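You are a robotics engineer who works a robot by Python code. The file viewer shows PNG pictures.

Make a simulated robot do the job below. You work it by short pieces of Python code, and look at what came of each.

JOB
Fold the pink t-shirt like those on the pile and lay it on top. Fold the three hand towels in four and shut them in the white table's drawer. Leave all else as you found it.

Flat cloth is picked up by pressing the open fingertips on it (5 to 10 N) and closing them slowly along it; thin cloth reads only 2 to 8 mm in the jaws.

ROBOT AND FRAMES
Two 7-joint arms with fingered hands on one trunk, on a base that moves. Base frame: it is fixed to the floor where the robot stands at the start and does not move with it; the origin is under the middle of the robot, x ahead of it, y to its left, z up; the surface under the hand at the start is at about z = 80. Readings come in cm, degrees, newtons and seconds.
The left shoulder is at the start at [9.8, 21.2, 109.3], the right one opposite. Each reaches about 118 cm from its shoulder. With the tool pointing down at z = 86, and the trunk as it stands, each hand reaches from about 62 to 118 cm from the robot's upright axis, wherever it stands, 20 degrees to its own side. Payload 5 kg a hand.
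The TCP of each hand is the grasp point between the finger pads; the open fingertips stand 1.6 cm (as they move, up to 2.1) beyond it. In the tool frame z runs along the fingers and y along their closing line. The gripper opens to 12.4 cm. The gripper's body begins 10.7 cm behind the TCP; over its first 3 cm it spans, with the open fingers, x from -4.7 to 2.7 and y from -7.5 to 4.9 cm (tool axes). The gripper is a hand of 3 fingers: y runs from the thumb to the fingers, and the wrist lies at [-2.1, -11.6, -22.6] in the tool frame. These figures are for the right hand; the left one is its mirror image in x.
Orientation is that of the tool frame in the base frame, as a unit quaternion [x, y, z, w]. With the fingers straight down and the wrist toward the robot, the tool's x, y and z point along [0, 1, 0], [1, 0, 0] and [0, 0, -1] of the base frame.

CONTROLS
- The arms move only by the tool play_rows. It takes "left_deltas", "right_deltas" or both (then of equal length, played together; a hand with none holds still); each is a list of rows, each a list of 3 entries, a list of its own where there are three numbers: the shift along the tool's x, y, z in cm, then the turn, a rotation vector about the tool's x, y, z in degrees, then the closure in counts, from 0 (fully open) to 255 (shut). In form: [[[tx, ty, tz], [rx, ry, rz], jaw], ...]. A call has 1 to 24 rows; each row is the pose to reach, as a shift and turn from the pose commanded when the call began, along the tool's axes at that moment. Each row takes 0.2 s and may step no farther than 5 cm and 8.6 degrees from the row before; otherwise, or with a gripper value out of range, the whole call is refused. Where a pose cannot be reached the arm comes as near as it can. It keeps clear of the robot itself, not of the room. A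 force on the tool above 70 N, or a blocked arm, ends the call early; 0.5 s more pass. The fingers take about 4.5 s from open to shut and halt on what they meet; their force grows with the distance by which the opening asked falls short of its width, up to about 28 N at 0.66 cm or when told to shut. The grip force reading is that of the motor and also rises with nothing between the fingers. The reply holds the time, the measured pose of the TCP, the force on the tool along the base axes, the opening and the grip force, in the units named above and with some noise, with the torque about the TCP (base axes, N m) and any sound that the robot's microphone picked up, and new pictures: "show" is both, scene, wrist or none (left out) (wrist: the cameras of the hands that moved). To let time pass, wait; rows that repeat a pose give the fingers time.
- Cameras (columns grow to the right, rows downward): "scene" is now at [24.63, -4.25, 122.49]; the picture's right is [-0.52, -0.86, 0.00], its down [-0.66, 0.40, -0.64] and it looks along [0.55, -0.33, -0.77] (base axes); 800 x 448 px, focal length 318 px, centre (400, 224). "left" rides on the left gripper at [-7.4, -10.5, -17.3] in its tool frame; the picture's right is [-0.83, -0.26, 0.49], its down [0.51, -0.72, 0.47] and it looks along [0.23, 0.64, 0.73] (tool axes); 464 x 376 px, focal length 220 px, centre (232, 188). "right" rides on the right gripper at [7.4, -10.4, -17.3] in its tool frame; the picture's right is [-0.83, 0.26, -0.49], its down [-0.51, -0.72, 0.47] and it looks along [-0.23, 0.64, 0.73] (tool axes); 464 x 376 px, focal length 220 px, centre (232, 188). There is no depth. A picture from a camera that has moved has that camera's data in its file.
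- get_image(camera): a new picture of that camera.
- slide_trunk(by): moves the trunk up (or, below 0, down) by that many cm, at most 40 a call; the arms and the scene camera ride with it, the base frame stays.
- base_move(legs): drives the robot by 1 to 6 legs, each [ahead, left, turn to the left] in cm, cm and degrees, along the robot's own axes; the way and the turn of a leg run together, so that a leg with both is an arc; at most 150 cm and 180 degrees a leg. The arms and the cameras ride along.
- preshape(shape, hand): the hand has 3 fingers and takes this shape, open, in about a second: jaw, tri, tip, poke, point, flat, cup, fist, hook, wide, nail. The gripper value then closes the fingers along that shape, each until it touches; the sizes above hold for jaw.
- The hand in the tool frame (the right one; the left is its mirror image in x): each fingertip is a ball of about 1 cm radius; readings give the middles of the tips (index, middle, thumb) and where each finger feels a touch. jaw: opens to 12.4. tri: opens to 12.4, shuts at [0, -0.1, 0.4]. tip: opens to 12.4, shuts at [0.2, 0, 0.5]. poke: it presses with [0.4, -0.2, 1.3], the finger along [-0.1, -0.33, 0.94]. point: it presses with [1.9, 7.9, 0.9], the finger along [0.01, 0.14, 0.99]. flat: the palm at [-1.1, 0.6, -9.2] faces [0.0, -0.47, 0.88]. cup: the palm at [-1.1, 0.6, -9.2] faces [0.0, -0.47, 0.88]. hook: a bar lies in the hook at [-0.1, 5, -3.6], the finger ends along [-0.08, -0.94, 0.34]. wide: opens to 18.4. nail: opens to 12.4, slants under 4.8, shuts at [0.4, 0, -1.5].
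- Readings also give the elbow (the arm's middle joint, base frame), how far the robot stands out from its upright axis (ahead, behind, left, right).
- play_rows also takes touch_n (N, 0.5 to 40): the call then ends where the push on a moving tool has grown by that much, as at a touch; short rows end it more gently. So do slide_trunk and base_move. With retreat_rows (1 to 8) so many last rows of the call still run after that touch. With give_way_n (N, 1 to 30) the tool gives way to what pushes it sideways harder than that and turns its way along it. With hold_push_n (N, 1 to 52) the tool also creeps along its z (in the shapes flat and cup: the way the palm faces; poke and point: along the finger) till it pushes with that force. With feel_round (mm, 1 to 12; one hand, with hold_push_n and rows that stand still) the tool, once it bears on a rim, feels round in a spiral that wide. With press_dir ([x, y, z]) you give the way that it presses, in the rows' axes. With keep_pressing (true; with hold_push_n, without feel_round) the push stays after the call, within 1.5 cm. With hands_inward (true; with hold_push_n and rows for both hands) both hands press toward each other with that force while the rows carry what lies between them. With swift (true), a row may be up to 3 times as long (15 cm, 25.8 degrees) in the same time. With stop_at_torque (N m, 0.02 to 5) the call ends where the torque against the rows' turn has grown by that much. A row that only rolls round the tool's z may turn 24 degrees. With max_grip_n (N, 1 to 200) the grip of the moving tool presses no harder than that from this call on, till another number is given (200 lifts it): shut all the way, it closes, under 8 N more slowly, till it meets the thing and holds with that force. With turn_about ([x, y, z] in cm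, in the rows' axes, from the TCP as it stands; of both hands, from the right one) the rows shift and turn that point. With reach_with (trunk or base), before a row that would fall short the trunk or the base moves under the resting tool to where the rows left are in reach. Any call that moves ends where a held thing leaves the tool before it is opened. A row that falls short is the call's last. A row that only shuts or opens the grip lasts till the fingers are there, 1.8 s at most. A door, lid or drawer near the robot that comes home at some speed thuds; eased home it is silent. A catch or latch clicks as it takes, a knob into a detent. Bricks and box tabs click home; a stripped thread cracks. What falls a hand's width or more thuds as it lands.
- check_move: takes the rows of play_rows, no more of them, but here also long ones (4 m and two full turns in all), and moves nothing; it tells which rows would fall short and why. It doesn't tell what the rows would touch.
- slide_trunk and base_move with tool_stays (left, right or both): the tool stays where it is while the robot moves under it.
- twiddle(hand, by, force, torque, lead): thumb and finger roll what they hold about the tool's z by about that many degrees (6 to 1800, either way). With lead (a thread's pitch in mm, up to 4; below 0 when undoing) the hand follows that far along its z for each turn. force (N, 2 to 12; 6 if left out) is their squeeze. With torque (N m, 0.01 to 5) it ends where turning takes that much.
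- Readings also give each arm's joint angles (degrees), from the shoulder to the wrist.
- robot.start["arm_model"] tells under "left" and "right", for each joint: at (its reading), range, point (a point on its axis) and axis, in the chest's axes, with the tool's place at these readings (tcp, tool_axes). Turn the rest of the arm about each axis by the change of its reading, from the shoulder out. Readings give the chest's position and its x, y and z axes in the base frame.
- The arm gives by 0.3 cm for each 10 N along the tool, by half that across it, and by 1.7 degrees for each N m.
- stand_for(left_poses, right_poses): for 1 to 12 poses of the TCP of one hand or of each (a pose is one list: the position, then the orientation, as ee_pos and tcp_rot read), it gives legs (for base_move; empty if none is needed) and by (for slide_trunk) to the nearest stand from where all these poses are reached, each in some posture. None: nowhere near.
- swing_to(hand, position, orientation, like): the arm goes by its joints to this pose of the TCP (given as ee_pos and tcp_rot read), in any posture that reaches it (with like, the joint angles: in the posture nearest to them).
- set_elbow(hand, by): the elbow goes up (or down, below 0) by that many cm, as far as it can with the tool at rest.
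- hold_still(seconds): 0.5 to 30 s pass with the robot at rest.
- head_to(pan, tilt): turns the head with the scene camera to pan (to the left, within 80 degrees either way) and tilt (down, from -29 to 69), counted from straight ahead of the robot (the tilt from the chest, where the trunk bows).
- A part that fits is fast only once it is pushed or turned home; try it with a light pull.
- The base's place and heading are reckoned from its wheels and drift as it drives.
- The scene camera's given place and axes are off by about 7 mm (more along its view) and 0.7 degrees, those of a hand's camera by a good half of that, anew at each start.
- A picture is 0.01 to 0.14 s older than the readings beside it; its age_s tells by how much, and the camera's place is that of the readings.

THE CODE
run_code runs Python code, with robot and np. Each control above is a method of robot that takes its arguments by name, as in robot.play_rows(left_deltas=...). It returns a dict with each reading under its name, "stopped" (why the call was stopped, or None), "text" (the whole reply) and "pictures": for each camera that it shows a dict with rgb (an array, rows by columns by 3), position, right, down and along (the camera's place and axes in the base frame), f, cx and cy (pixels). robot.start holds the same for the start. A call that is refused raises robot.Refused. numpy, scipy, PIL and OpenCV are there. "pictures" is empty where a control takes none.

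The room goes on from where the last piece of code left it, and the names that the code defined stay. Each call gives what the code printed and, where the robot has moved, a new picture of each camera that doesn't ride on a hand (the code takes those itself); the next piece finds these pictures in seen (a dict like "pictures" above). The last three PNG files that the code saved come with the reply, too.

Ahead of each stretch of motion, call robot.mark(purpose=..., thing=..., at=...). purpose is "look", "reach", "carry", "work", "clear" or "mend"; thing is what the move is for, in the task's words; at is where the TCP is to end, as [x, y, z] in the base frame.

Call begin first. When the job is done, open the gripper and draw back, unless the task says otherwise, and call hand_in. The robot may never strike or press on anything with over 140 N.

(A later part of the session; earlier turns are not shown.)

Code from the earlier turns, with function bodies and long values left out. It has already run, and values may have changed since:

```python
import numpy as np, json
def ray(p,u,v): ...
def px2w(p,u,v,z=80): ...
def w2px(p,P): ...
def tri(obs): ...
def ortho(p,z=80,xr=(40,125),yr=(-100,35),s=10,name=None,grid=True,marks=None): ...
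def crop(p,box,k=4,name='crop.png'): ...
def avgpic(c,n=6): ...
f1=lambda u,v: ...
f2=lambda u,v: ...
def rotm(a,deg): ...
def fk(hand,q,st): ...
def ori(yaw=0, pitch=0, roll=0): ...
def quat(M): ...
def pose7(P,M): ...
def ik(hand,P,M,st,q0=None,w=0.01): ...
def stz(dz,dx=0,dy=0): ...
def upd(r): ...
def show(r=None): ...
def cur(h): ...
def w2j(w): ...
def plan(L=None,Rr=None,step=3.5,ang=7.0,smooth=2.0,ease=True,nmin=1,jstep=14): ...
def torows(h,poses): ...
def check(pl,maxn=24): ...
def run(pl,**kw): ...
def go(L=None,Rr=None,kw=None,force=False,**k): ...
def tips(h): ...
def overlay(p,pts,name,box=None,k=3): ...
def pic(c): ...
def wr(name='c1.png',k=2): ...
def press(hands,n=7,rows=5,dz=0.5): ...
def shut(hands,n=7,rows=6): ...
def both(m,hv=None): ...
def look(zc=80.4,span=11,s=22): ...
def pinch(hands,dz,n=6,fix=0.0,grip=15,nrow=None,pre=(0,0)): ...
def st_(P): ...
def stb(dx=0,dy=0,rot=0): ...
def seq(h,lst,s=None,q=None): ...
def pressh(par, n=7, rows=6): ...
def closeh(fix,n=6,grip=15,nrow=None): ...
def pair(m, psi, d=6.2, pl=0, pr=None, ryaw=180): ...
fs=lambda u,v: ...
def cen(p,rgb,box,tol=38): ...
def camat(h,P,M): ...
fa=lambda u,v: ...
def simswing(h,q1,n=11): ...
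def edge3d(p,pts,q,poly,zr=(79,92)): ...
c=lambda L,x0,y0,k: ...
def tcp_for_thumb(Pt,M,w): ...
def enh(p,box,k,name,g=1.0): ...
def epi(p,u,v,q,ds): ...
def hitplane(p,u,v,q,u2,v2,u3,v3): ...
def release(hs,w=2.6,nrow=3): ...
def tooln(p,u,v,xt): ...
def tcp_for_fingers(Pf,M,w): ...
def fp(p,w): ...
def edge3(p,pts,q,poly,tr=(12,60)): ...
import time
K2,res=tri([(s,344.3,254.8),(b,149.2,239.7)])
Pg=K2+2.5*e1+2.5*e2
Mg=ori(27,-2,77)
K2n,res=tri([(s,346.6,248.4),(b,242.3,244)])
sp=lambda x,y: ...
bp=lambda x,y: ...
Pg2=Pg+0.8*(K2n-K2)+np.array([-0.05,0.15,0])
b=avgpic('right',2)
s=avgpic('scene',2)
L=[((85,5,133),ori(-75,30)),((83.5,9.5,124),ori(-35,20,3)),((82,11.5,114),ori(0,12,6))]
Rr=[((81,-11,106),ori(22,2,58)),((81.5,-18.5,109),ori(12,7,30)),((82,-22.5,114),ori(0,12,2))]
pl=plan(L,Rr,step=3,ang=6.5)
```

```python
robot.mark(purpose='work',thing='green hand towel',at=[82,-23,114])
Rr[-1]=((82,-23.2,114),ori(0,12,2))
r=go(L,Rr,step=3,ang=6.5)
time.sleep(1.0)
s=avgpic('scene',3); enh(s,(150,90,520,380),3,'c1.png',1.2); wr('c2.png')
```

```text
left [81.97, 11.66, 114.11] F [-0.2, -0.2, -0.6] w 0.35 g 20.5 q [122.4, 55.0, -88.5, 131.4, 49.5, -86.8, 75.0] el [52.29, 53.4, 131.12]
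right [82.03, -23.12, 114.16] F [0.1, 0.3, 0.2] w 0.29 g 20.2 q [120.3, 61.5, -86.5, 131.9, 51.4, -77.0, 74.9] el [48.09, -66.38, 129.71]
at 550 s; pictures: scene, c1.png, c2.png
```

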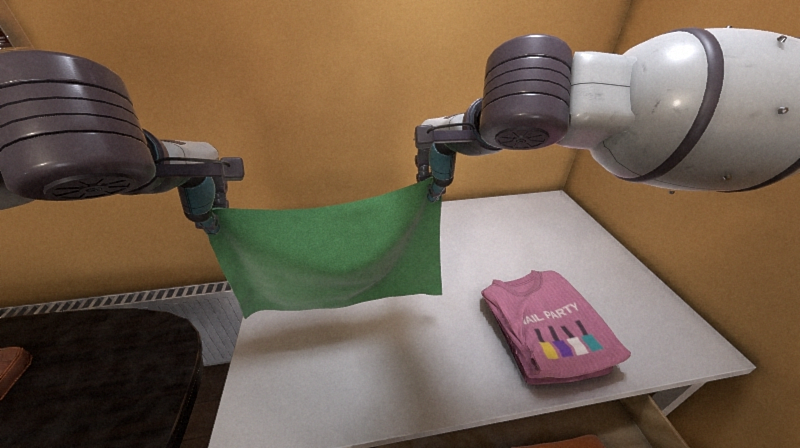

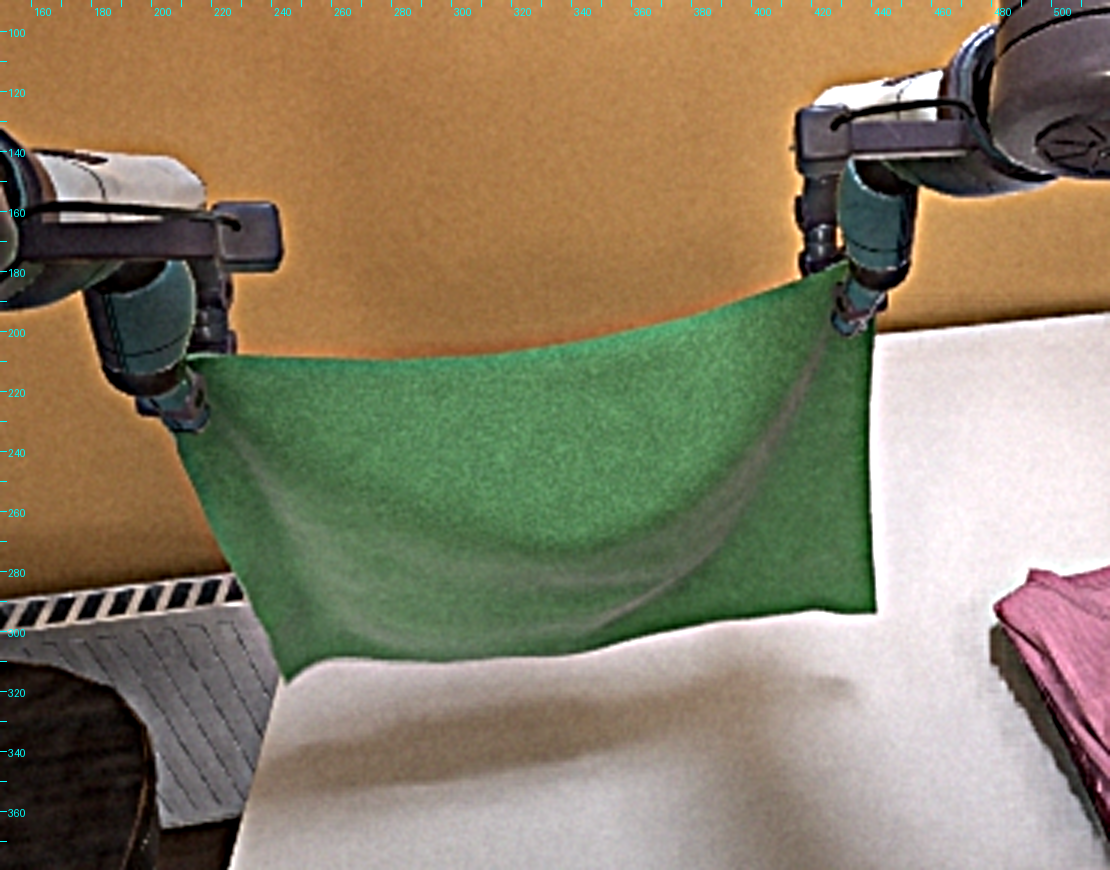

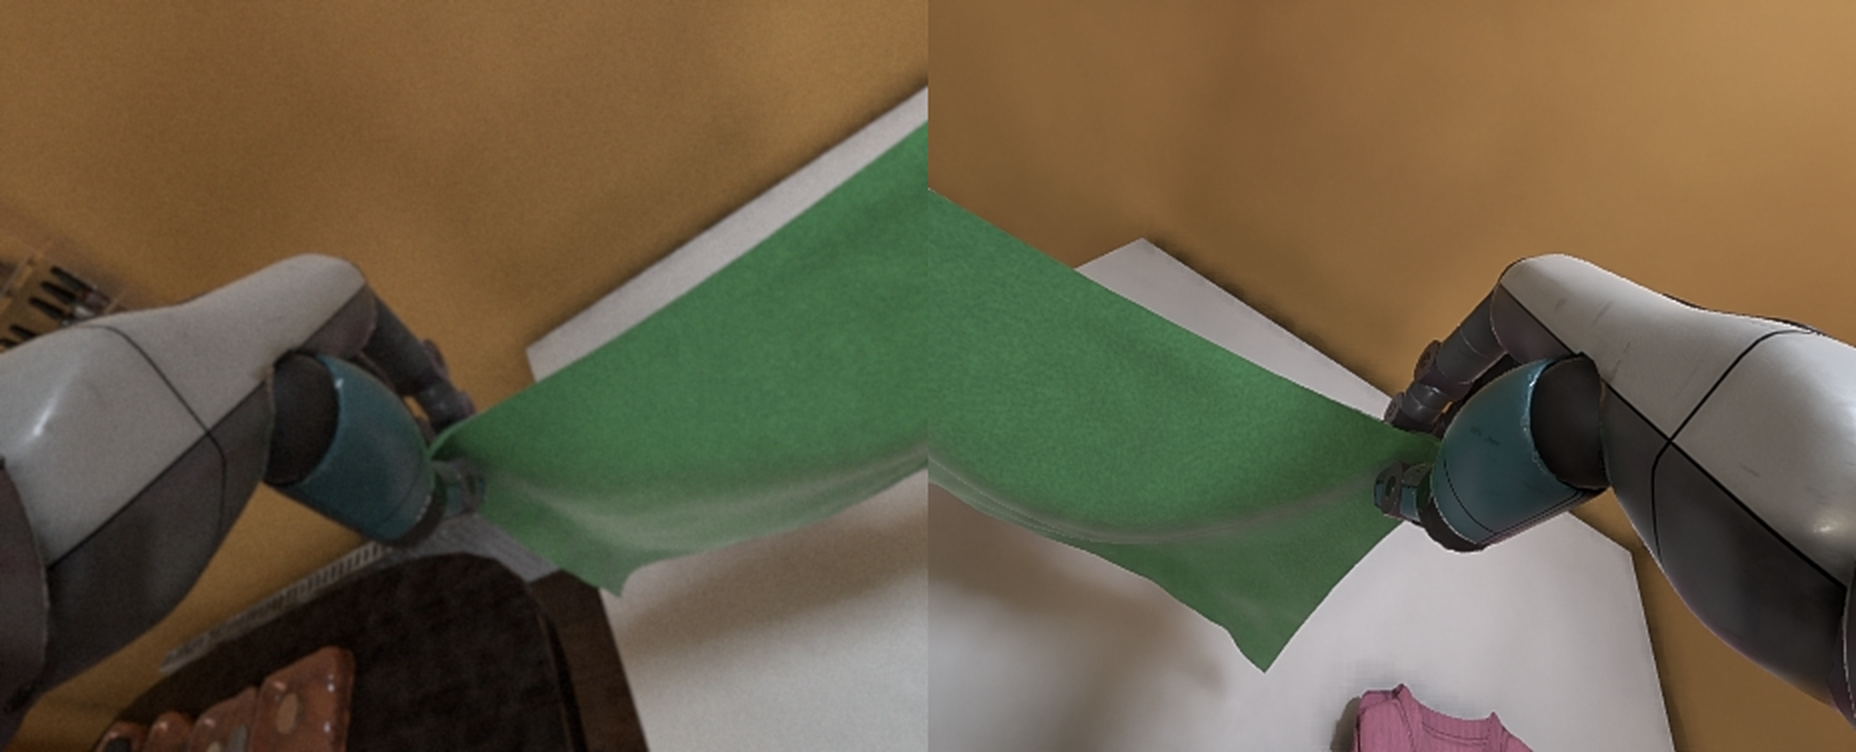

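```python
a=avgpic('left',2); b=avgpic('right',2)
CL,r1=tri([(s,244.7,317),(a,310.3,298)]); CR,r2=tri([(s,441.2,293.3),(b,168.7,335.3)])
print(CL,r1,CR,r2,np.linalg.norm(CL-CR),np.linalg.norm(CL-cur('left')[0]),np.linalg.norm(CR-cur('right')[0]))
```

```text
[84.1172745  14.78252494 87.73275493] [np.float64(0.19556098192799967), np.float64(0.19556098192799873)] [ 80.01139084 -26.61017672  87.96837499] [np.float64(0.07291404101813533), np.float64(0.0729140410181376)] 41.59650885038527 26.64807698784868 26.500138434620126
at 550 s; pictures: none, as the robot has not moved
```

```python
xs=[80,84.5,90,95.5,99.5]; zs=[108,104.8,101.4,96.8,93.1]; ps=[10,8,5,2,0]
L=[((x,11.8,z),ori(0,p,4)) for x,z,p in zip(xs,zs,ps)]
Rr=[((x,-23.8,z+0.2),ori(0,p,0)) for x,z,p in zip(xs,zs,ps)]
robot.mark(purpose='work',thing='green hand towel',at=[99.5,11.8,93.1])
r=go(L,Rr,step=2.2,smooth=1.2)
time.sleep(0.5)
s=avgpic('scene',3); enh(s,(180,130,520,380),3,'c1.png',1.2)
ortho(s,80.3,(65,110),(-40,25),14,'c2.png')
wr('c3.png')
```

```text
left [99.45, 11.72, 93.05] F [-0.3, 0.0, -0.3] w 0.33 g 20.3 q [108.0, 42.4, -94.2, 96.4, 49.4, -65.5, 63.3] el [59.71, 45.92, 122.21]
right [99.43, -23.77, 93.16] F [0.0, 0.6, 0.4] w 0.22 g 19.9 q [108.2, 45.8, -94.5, 96.7, 52.0, -60.6, 62.2] el [58.01, -57.9, 122.6]
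at 554 s; pictures: scene, c1.png, c2.png, c3.png
```

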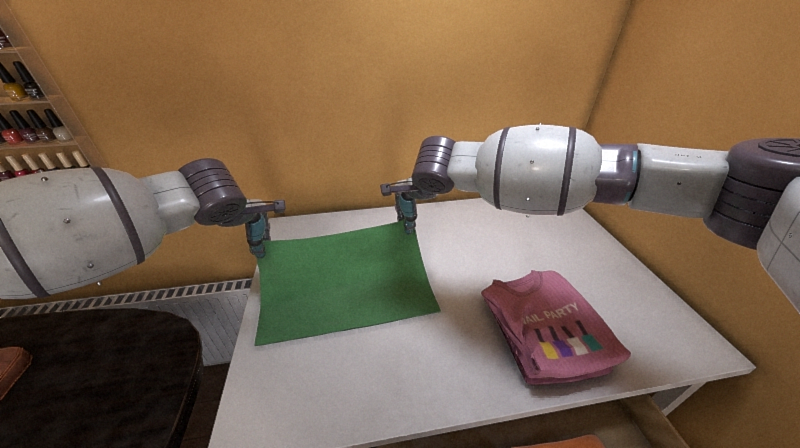

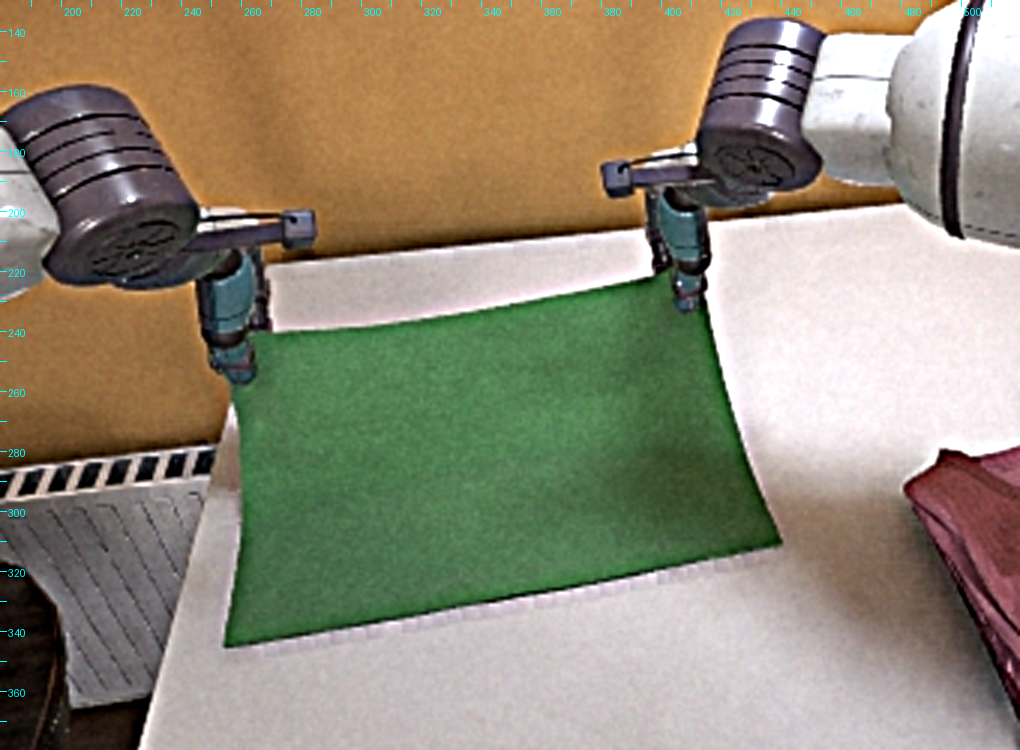

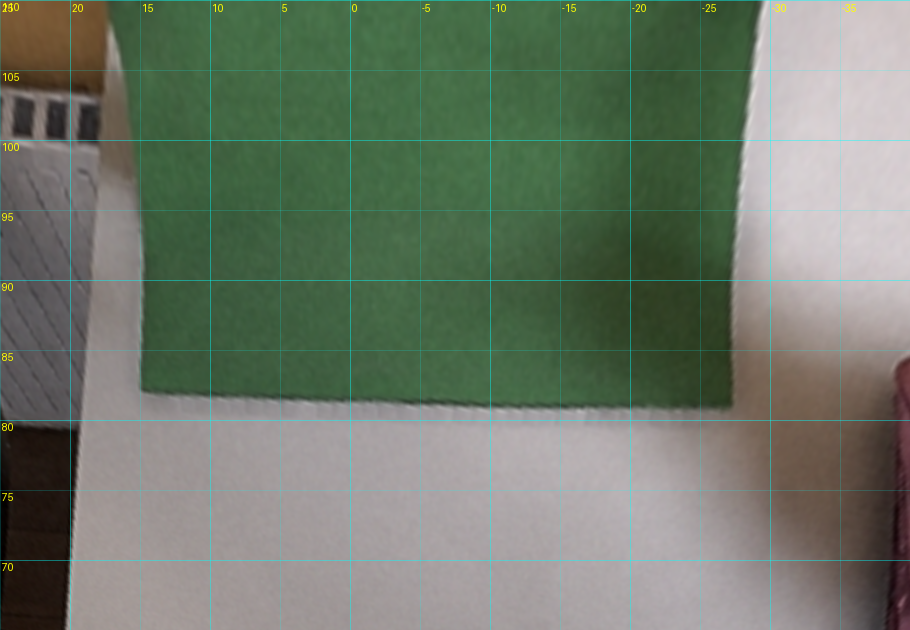

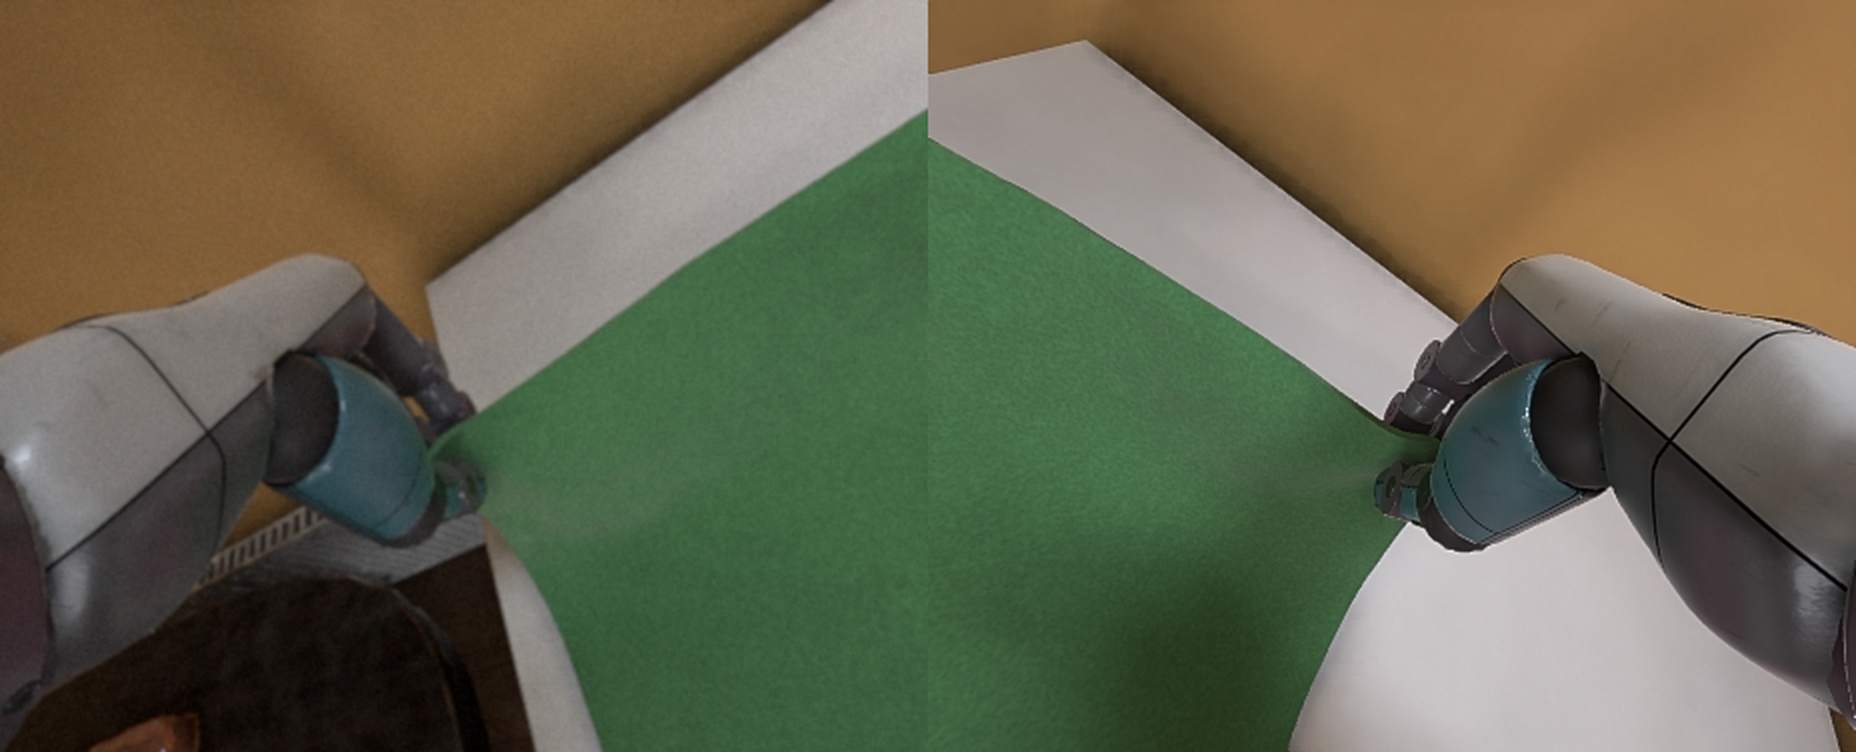

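```python
xs=[96,91.8,88.4,85.4]; zs=[92.6,90.2,86.4,82.8]; ps=[10,19,28,35]
dx=[-0.4,-0.8,-1.2,-1.4]
L=[((x,11.7,z),ori(0,p,3)) for x,z,p in zip(xs,zs,ps)]
Rr=[((x+d,-24.1,z+0.5),ori(0,p,0)) for x,z,p,d in zip(xs,zs,ps,dx)]
robot.mark(purpose='work',thing='green hand towel',at=[85.4,11.7,82.8])
r=go(L,Rr,step=2.0,ang=5,smooth=1.0)
time.sleep(0.3)
s=avgpic('scene',3); enh(s,(180,200,520,400),3,'c1.png',1.2)
ortho(s,80.5,(65,110),(-40,25),14,'c2.png')
wr('c3.png')
```

```text
left [85.37, 11.71, 82.8] F [0.1, 0.6, -0.8] w 0.33 g 19.7 q [85.6, 52.2, -101.2, 120.5, -20.5, -73.7, 102.2] el [49.9, 51.88, 110.7]
right [83.98, -24.07, 83.31] F [0.1, 0.0, 0.5] w 0.18 g 20.1 q [84.0, 57.2, -99.8, 122.8, -22.2, -69.2, 103.9] el [46.79, -64.39, 111.58]
at 557 s; pictures: scene, c1.png, c2.png, c3.png
```

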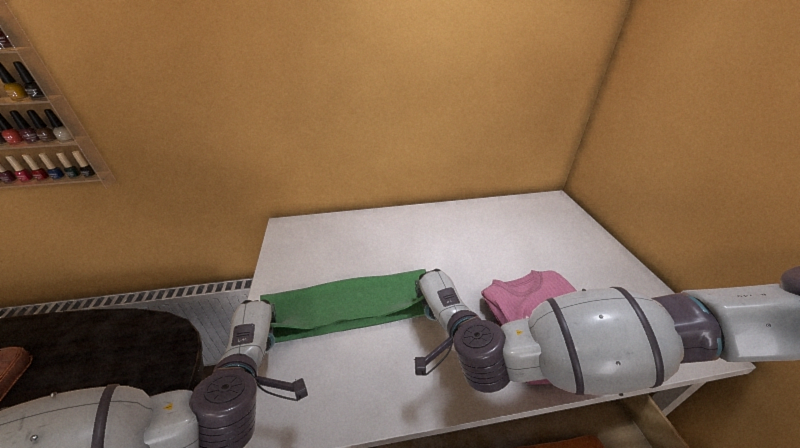

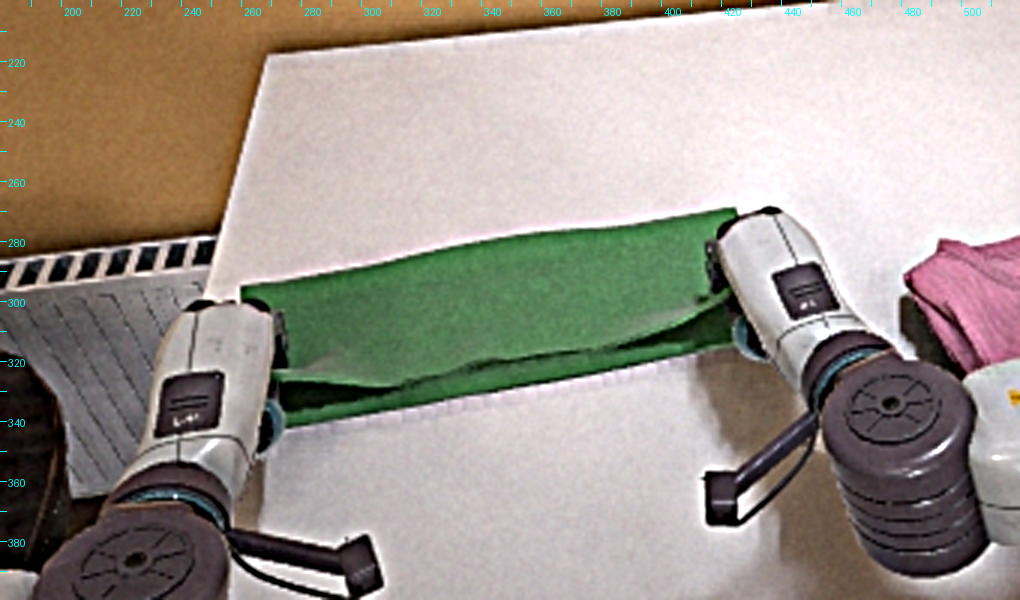

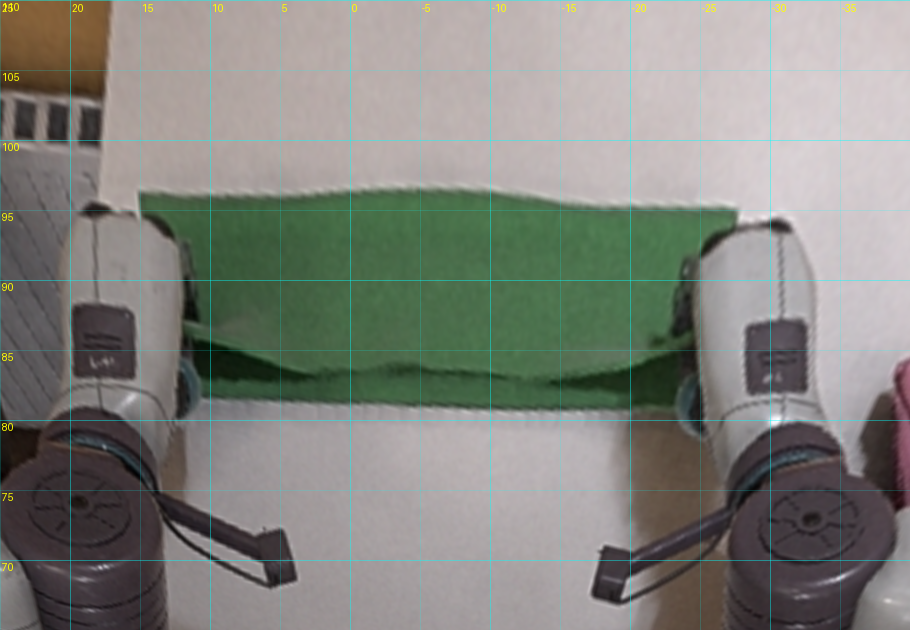

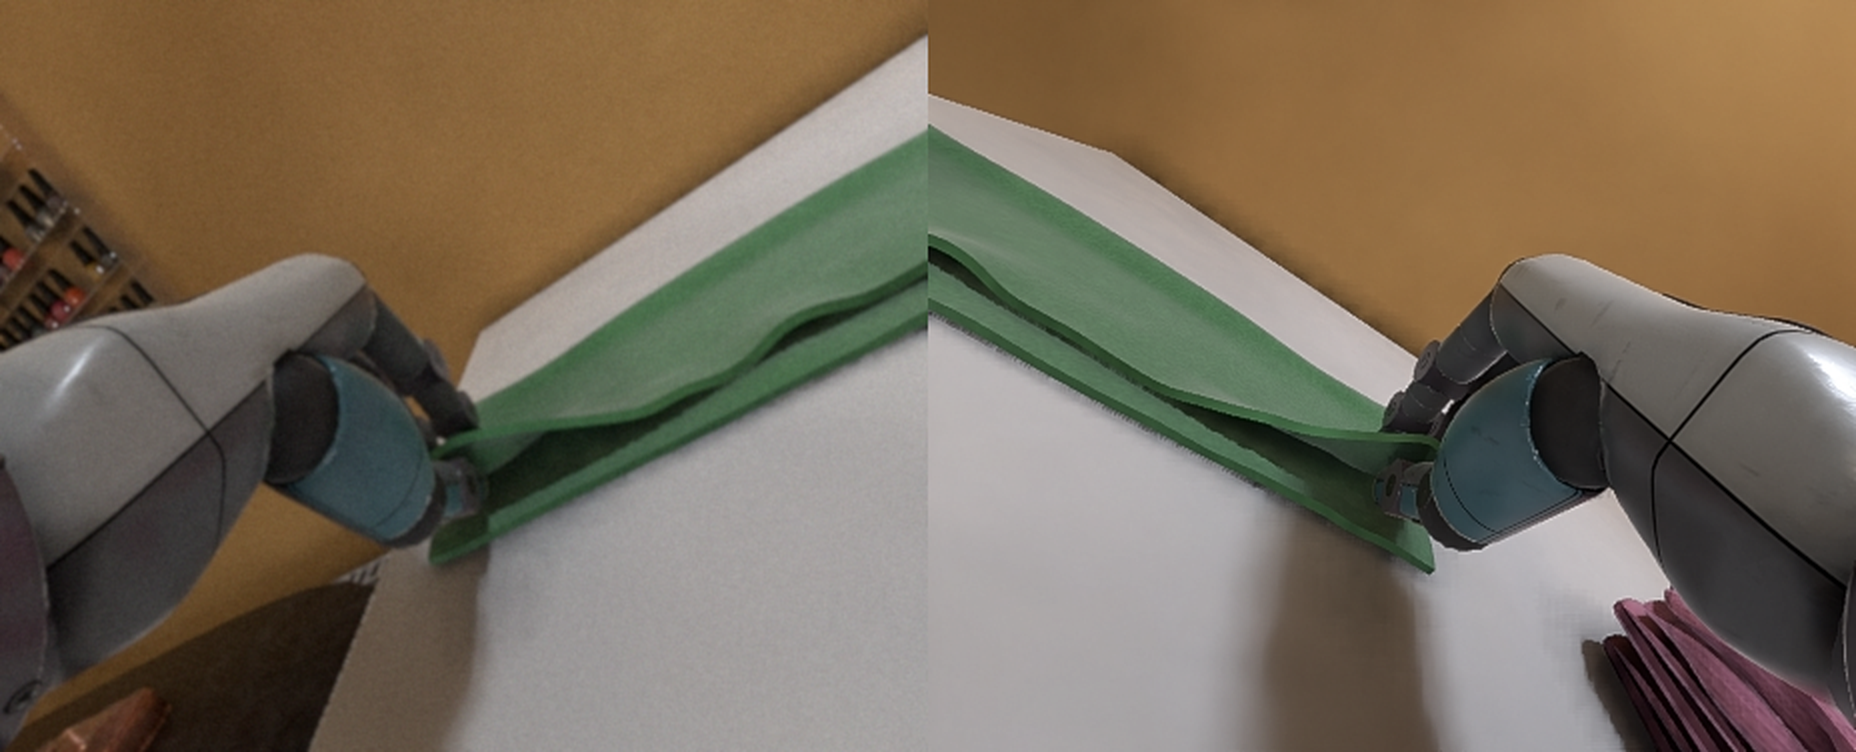

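```python
robot.mark(purpose='work',thing='green hand towel',at=[83.8,12,82.8])
r=go([((83.8,12.0,82.8),None)],[((82.5,-24.4,83.3),None)],step=0.8)
robot.mark(purpose='clear',thing='green hand towel',at=[76,14,93])
r=release(['left','right'])
wr('c1.png')
```

```text
left [83.93, 12.03, 82.74] F [0.2, 0.2, -0.6] w 0.33 g 20.2 q [85.6, 53.2, -102.3, 122.3, -21.3, -74.8, 102.7] el [49.4, 52.4, 110.89]
right [82.56, -24.46, 83.32] F [0.3, 0.1, 0.5] w 0.18 g 19.9 q [83.2, 58.4, -99.9, 124.5, -23.1, -69.9, 103.9] el [45.99, -64.99, 111.69]
left [84.64, 12.07, 83.24] F [0.3, 0.9, -0.1] w 2.66 g 0.0 q [86.0, 53.1, -101.8, 121.9, -20.5, -74.2, 102.2] el [49.6, 52.4, 111.1]
right [83.24, -24.51, 83.79] F [0.2, -0.3, 0.6] w 2.49 g 0.0 q [83.7, 58.3, -99.4, 124.1, -22.2, -69.3, 103.4] el [46.1, -65.0, 111.89]
at 559 s; pictures: scene, c1.png
```

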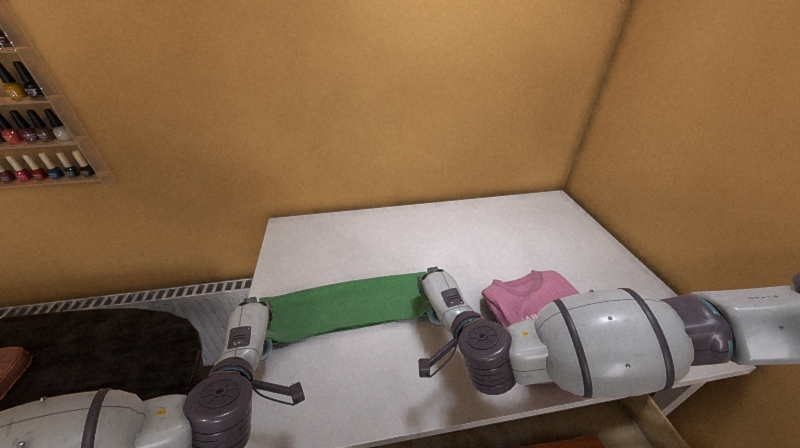

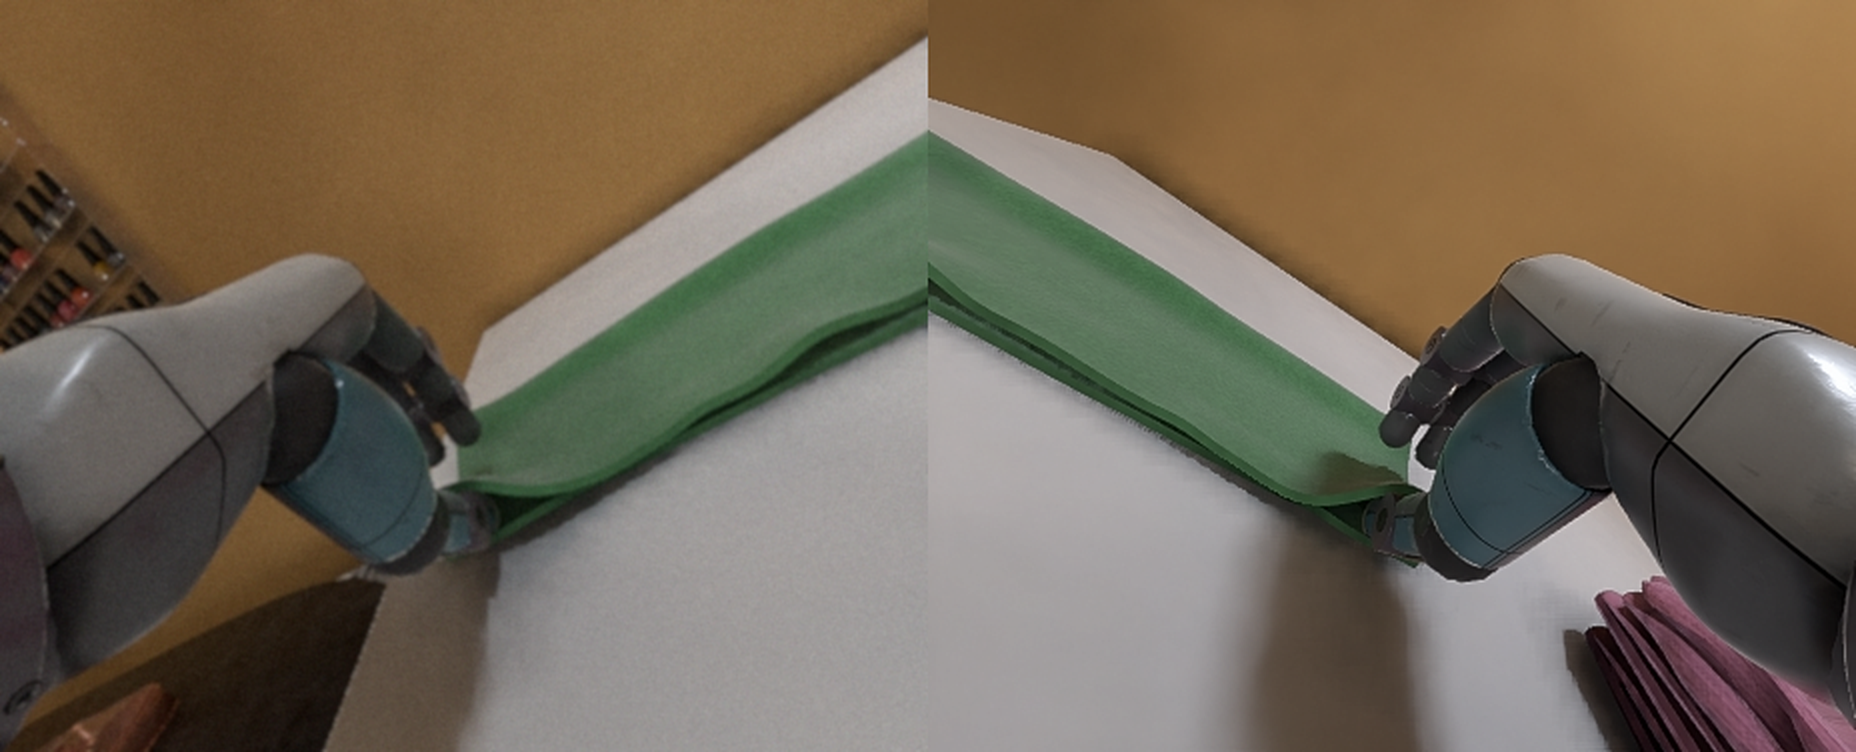

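```python
L=[((82,13.0,83.4),ori(0,35,3)),((78.5,14.5,84.5),ori(-3,33,2)),((77,15,91),ori(-15,25,0))]
Rr=[((80.6,-25.4,83.9),ori(0,35)),((77,-26.5,85),ori(4,35)),((71,-27.5,88),ori(13,35))]
r=go(L,Rr,step=2.2,smooth=0.8)
s=avgpic('scene',4); enh(s,(180,200,520,400),3,'c1.png',1.2)
ortho(s,80.8,(65,110),(-40,25),14,'c2.png')
a,b=wr('c3.png')
```

```text
left [76.93, 14.97, 91.0] F [-0.2, 0.3, -0.5] w 2.51 g 0.0 q [96.5, 70.9, -102.6, 135.5, -2.7, -51.1, 88.0] el [39.99, 60.3, 120.21]
right [71.02, -27.46, 87.97] F [0.2, 0.1, 0.7] w 2.51 g 0.1 q [81.4, 76.5, -102.6, 138.5, -34.4, -54.4, 104.4] el [34.11, -71.81, 118.19]
at 561 s; pictures: scene, c1.png, c2.png, c3.png
```

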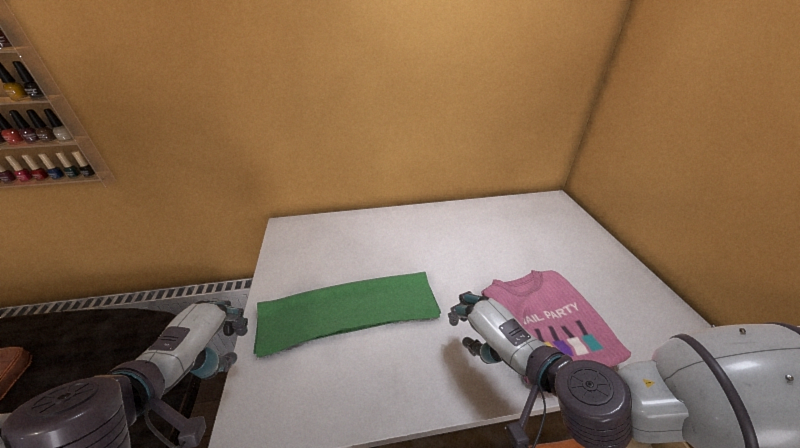

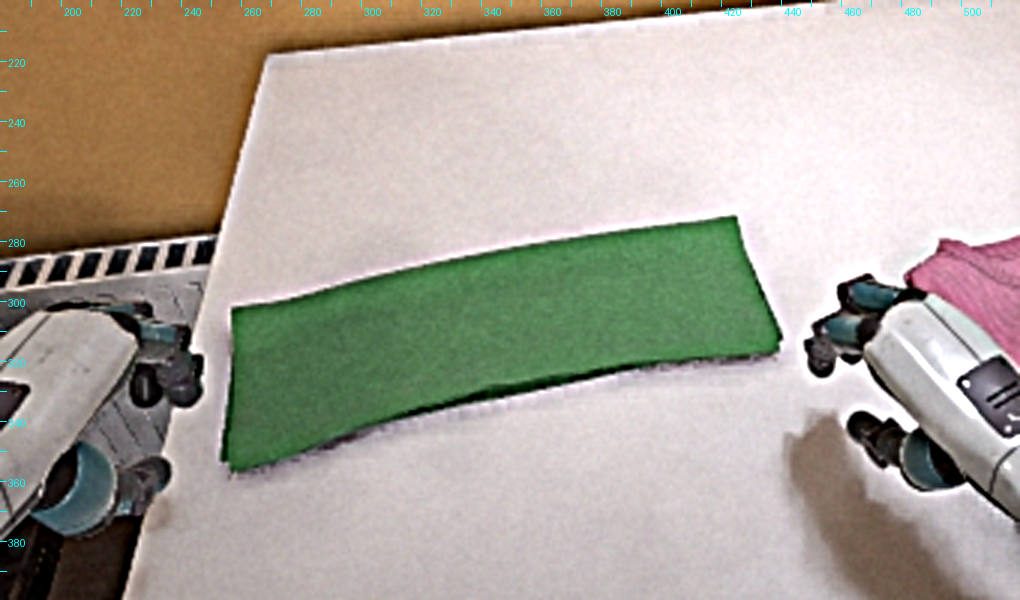

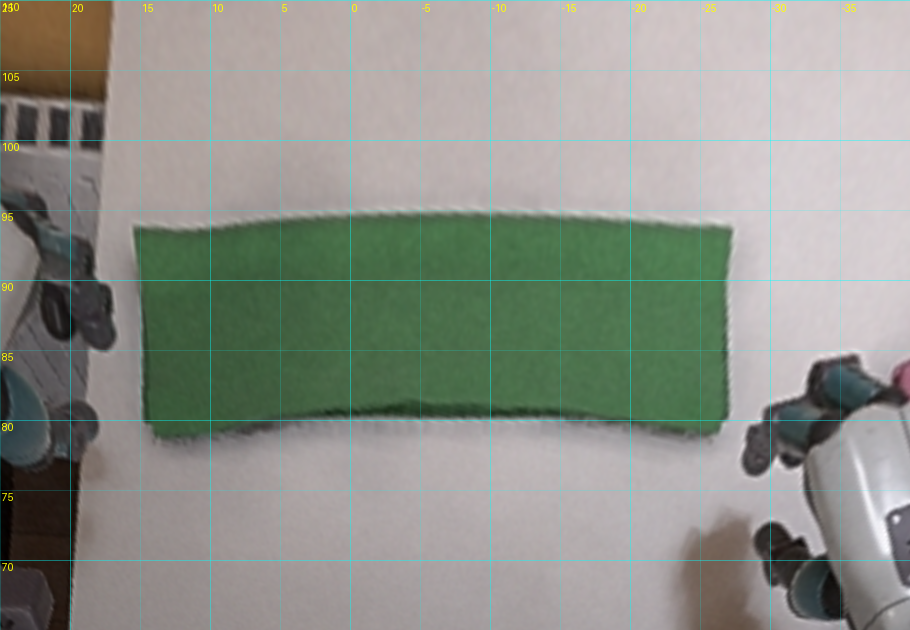

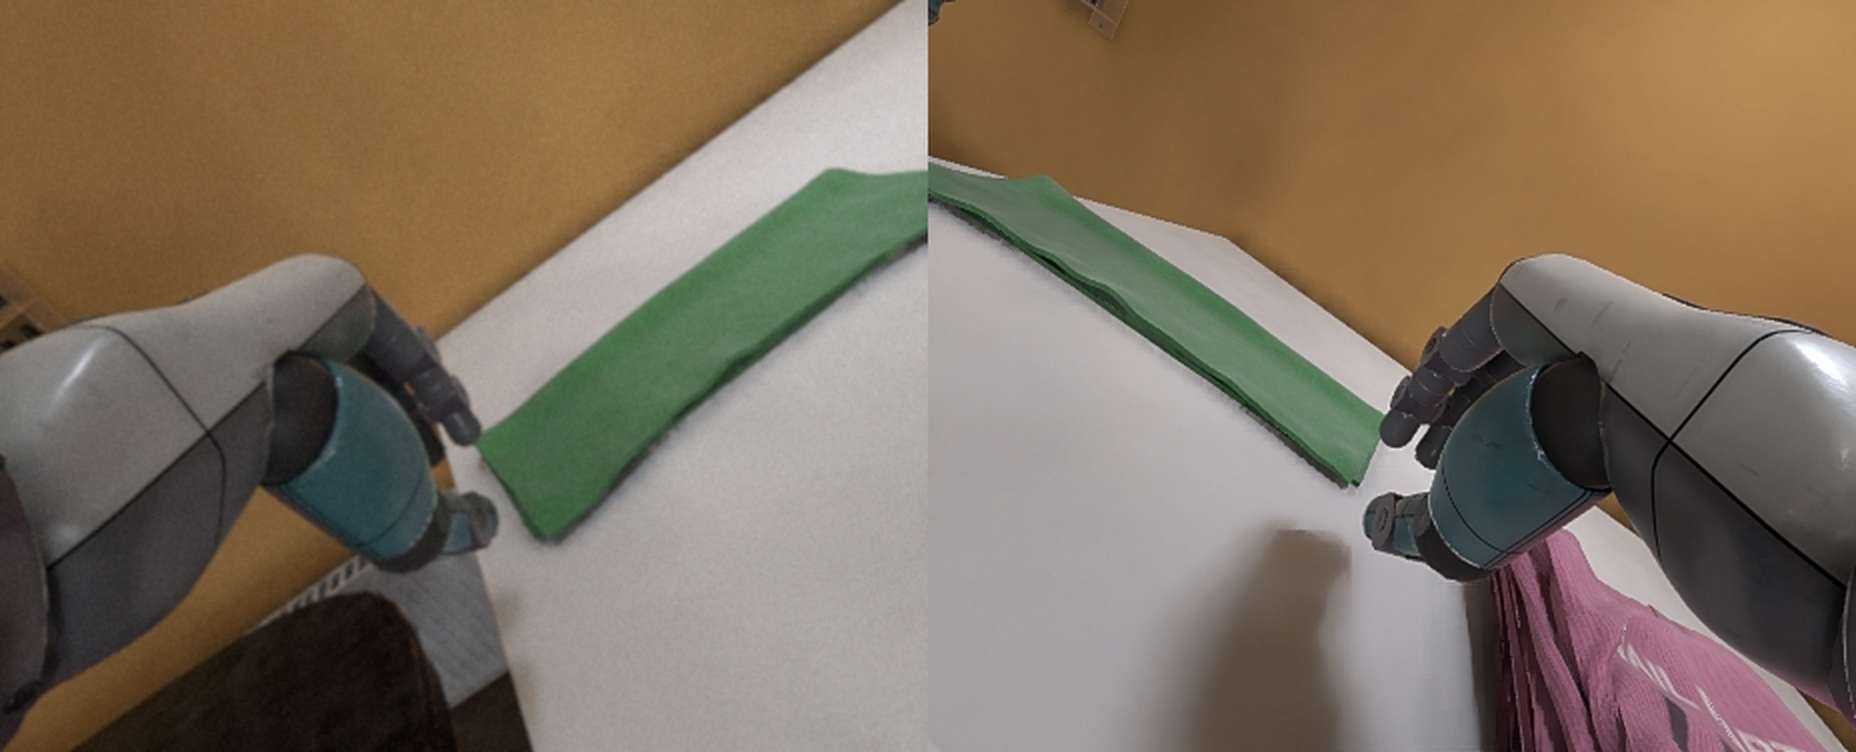

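```python
Pc=np.array([87.7,-7.5,82.4]); Mc=ori(-90,0)
L=[((79,11,94),ori(-32,18),w2j(4)),((82,4,94),ori(-55,10),w2j(5.5)),((86,-3.5,91),ori(-78,3),w2j(7)),((87.7,-7.5,87),Mc,w2j(7.2)),(Pc+[0,0,1.0],Mc)]
Rr=[((64,-28,88),ori(21,37)),((52,-30.5,85.6),ori(20,50)),((38,-31,85),ori(20,54)),((30,-31,83),ori(14,54)),((27.5,-31,81),ori(12,54))]
pl=plan(L,Rr,step=3.5,ang=6.5,smooth=1.2); print(check(pl))
seq('right',[(p[0],p[1]) for p in pl['right'][::2]])
seq('left',[(p[0],p[1]) for p in pl['left'][::3]])
```

```text
(15, 'every row is in reach\nleft fingertips at the last pose, as now bent (base frame): [[86.9, -9.8, 83.0], [89.2, -9.8, 83.1], [87.7, -5.1, 83.1]]\nright fingertips at the last pose, as now bent (base frame): [[29.0, -29.8, 82.7], [29.5, -32.2, 82.7], [26.4, -31.2, 79.1]]')
  right [ 70. -28.  88.] [  81.   78. -103.  139.  -37.  -53.  105.] err 0.0 el [ 33. -72. 119.]
  right [ 65. -28.  88.] [  78.   84. -106.  142.  -49.  -47.  111.] err 0.0 el [ 29. -73. 121.]
  right [ 59. -29.  87.] [  71.   86. -111.  142.  -71.  -54.  122.] err 0.0 el [ 26. -74. 122.]
  right [ 52. -30.  86.] [  64.   86. -118.  139.  -90.  -67.  129.] err 0.0 el [ 25. -74. 121.]
  right [ 45. -31.  85.] [  58.   86. -123.  138. -101.  -76.  129.] err 0.0 el [ 24. -74. 120.]
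  right [ 38. -31.  85.] [  51.   84. -128.  136. -110.  -85.  128.] err 0.0 el [ 24. -73. 119.]
  right [ 32. -31.  83.] [  42.   76. -131.  132. -113.  -98.  121.] err 0.0 el [ 24. -72. 113.]
  right [ 28. -31.  81.] [  36.   70. -131.  127. -113. -106.  118.] err 0.0 el [ 24. -70. 108.]
  left [77. 14. 92.] [  99.   71. -103.  135.    2.  -48.   84.] err 0.0 el [ 40.  60. 121.]
  left [80. 10. 94.] [ 116.   65. -112.  128.   30.  -32.   60.] err 0.0 el [ 45.  58. 126.]
  left [82.  4. 94.] [ 142.   44. -142.  117.   45.   -9.   55.] err 0.0 el [ 56.  48. 141.]
  left [85. -1. 92.] [ 119.   43. -113.  105.  102.  -29.  -20.] err 0.1 el [ 59.  47. 129.]
  left [87. -7. 88.] [ 112.   33. -106.   91.  113.  -42.  -44.] err 0.0 el [ 64.  39. 124.]
at 561 s; pictures: scene
```

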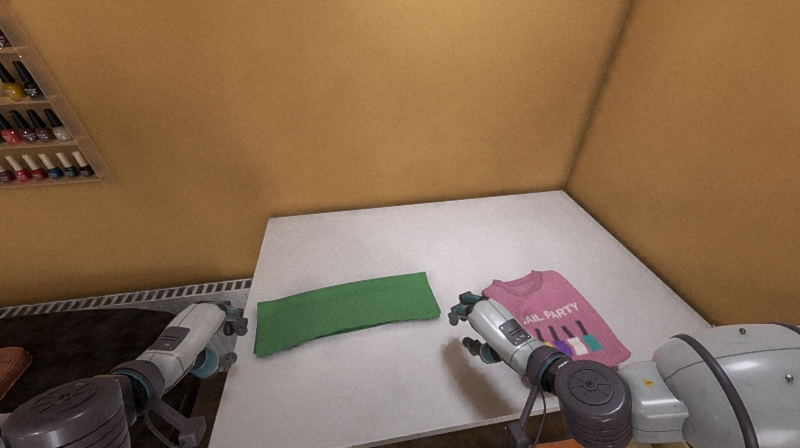

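```python
robot.mark(purpose='reach',thing='green hand towel',at=Pc.tolist())
r=go(L,Rr,step=3.5,ang=6.5,smooth=1.2)
s=avgpic('scene',3); enh(s,(180,200,520,400),3,'c1.png',1.2)
a=avgpic('left',3); ortho(a,80.8,(65,110),(-40,25),14,'c2.png',marks=[t[:2] for t in tips('left')])
wr('c3.png'); print(tips('left'))
```

```text
left [87.77, -7.47, 83.49] F [-3.4, -1.5, 0.2] w 7.08 g 0.1 q [111.0, 29.6, -110.2, 86.9, 118.0, -39.2, -50.5] el [65.3, 37.0, 122.8]
right [27.42, -30.98, 81.19] F [0.2, -0.3, 0.8] w 2.51 g 0.1 q [25.1, 72.7, -118.2, 127.4, -114.6, -102.1, 119.8] el [20.8, -70.88, 109.5]
[[ 86.83787376 -11.94294131  82.96081507]
 [ 89.30782412 -11.98814621  82.88597032]
 [ 87.78007099  -2.7504594   83.24053039]]
at 565 s; pictures: scene, c1.png, c2.png, c3.png
```

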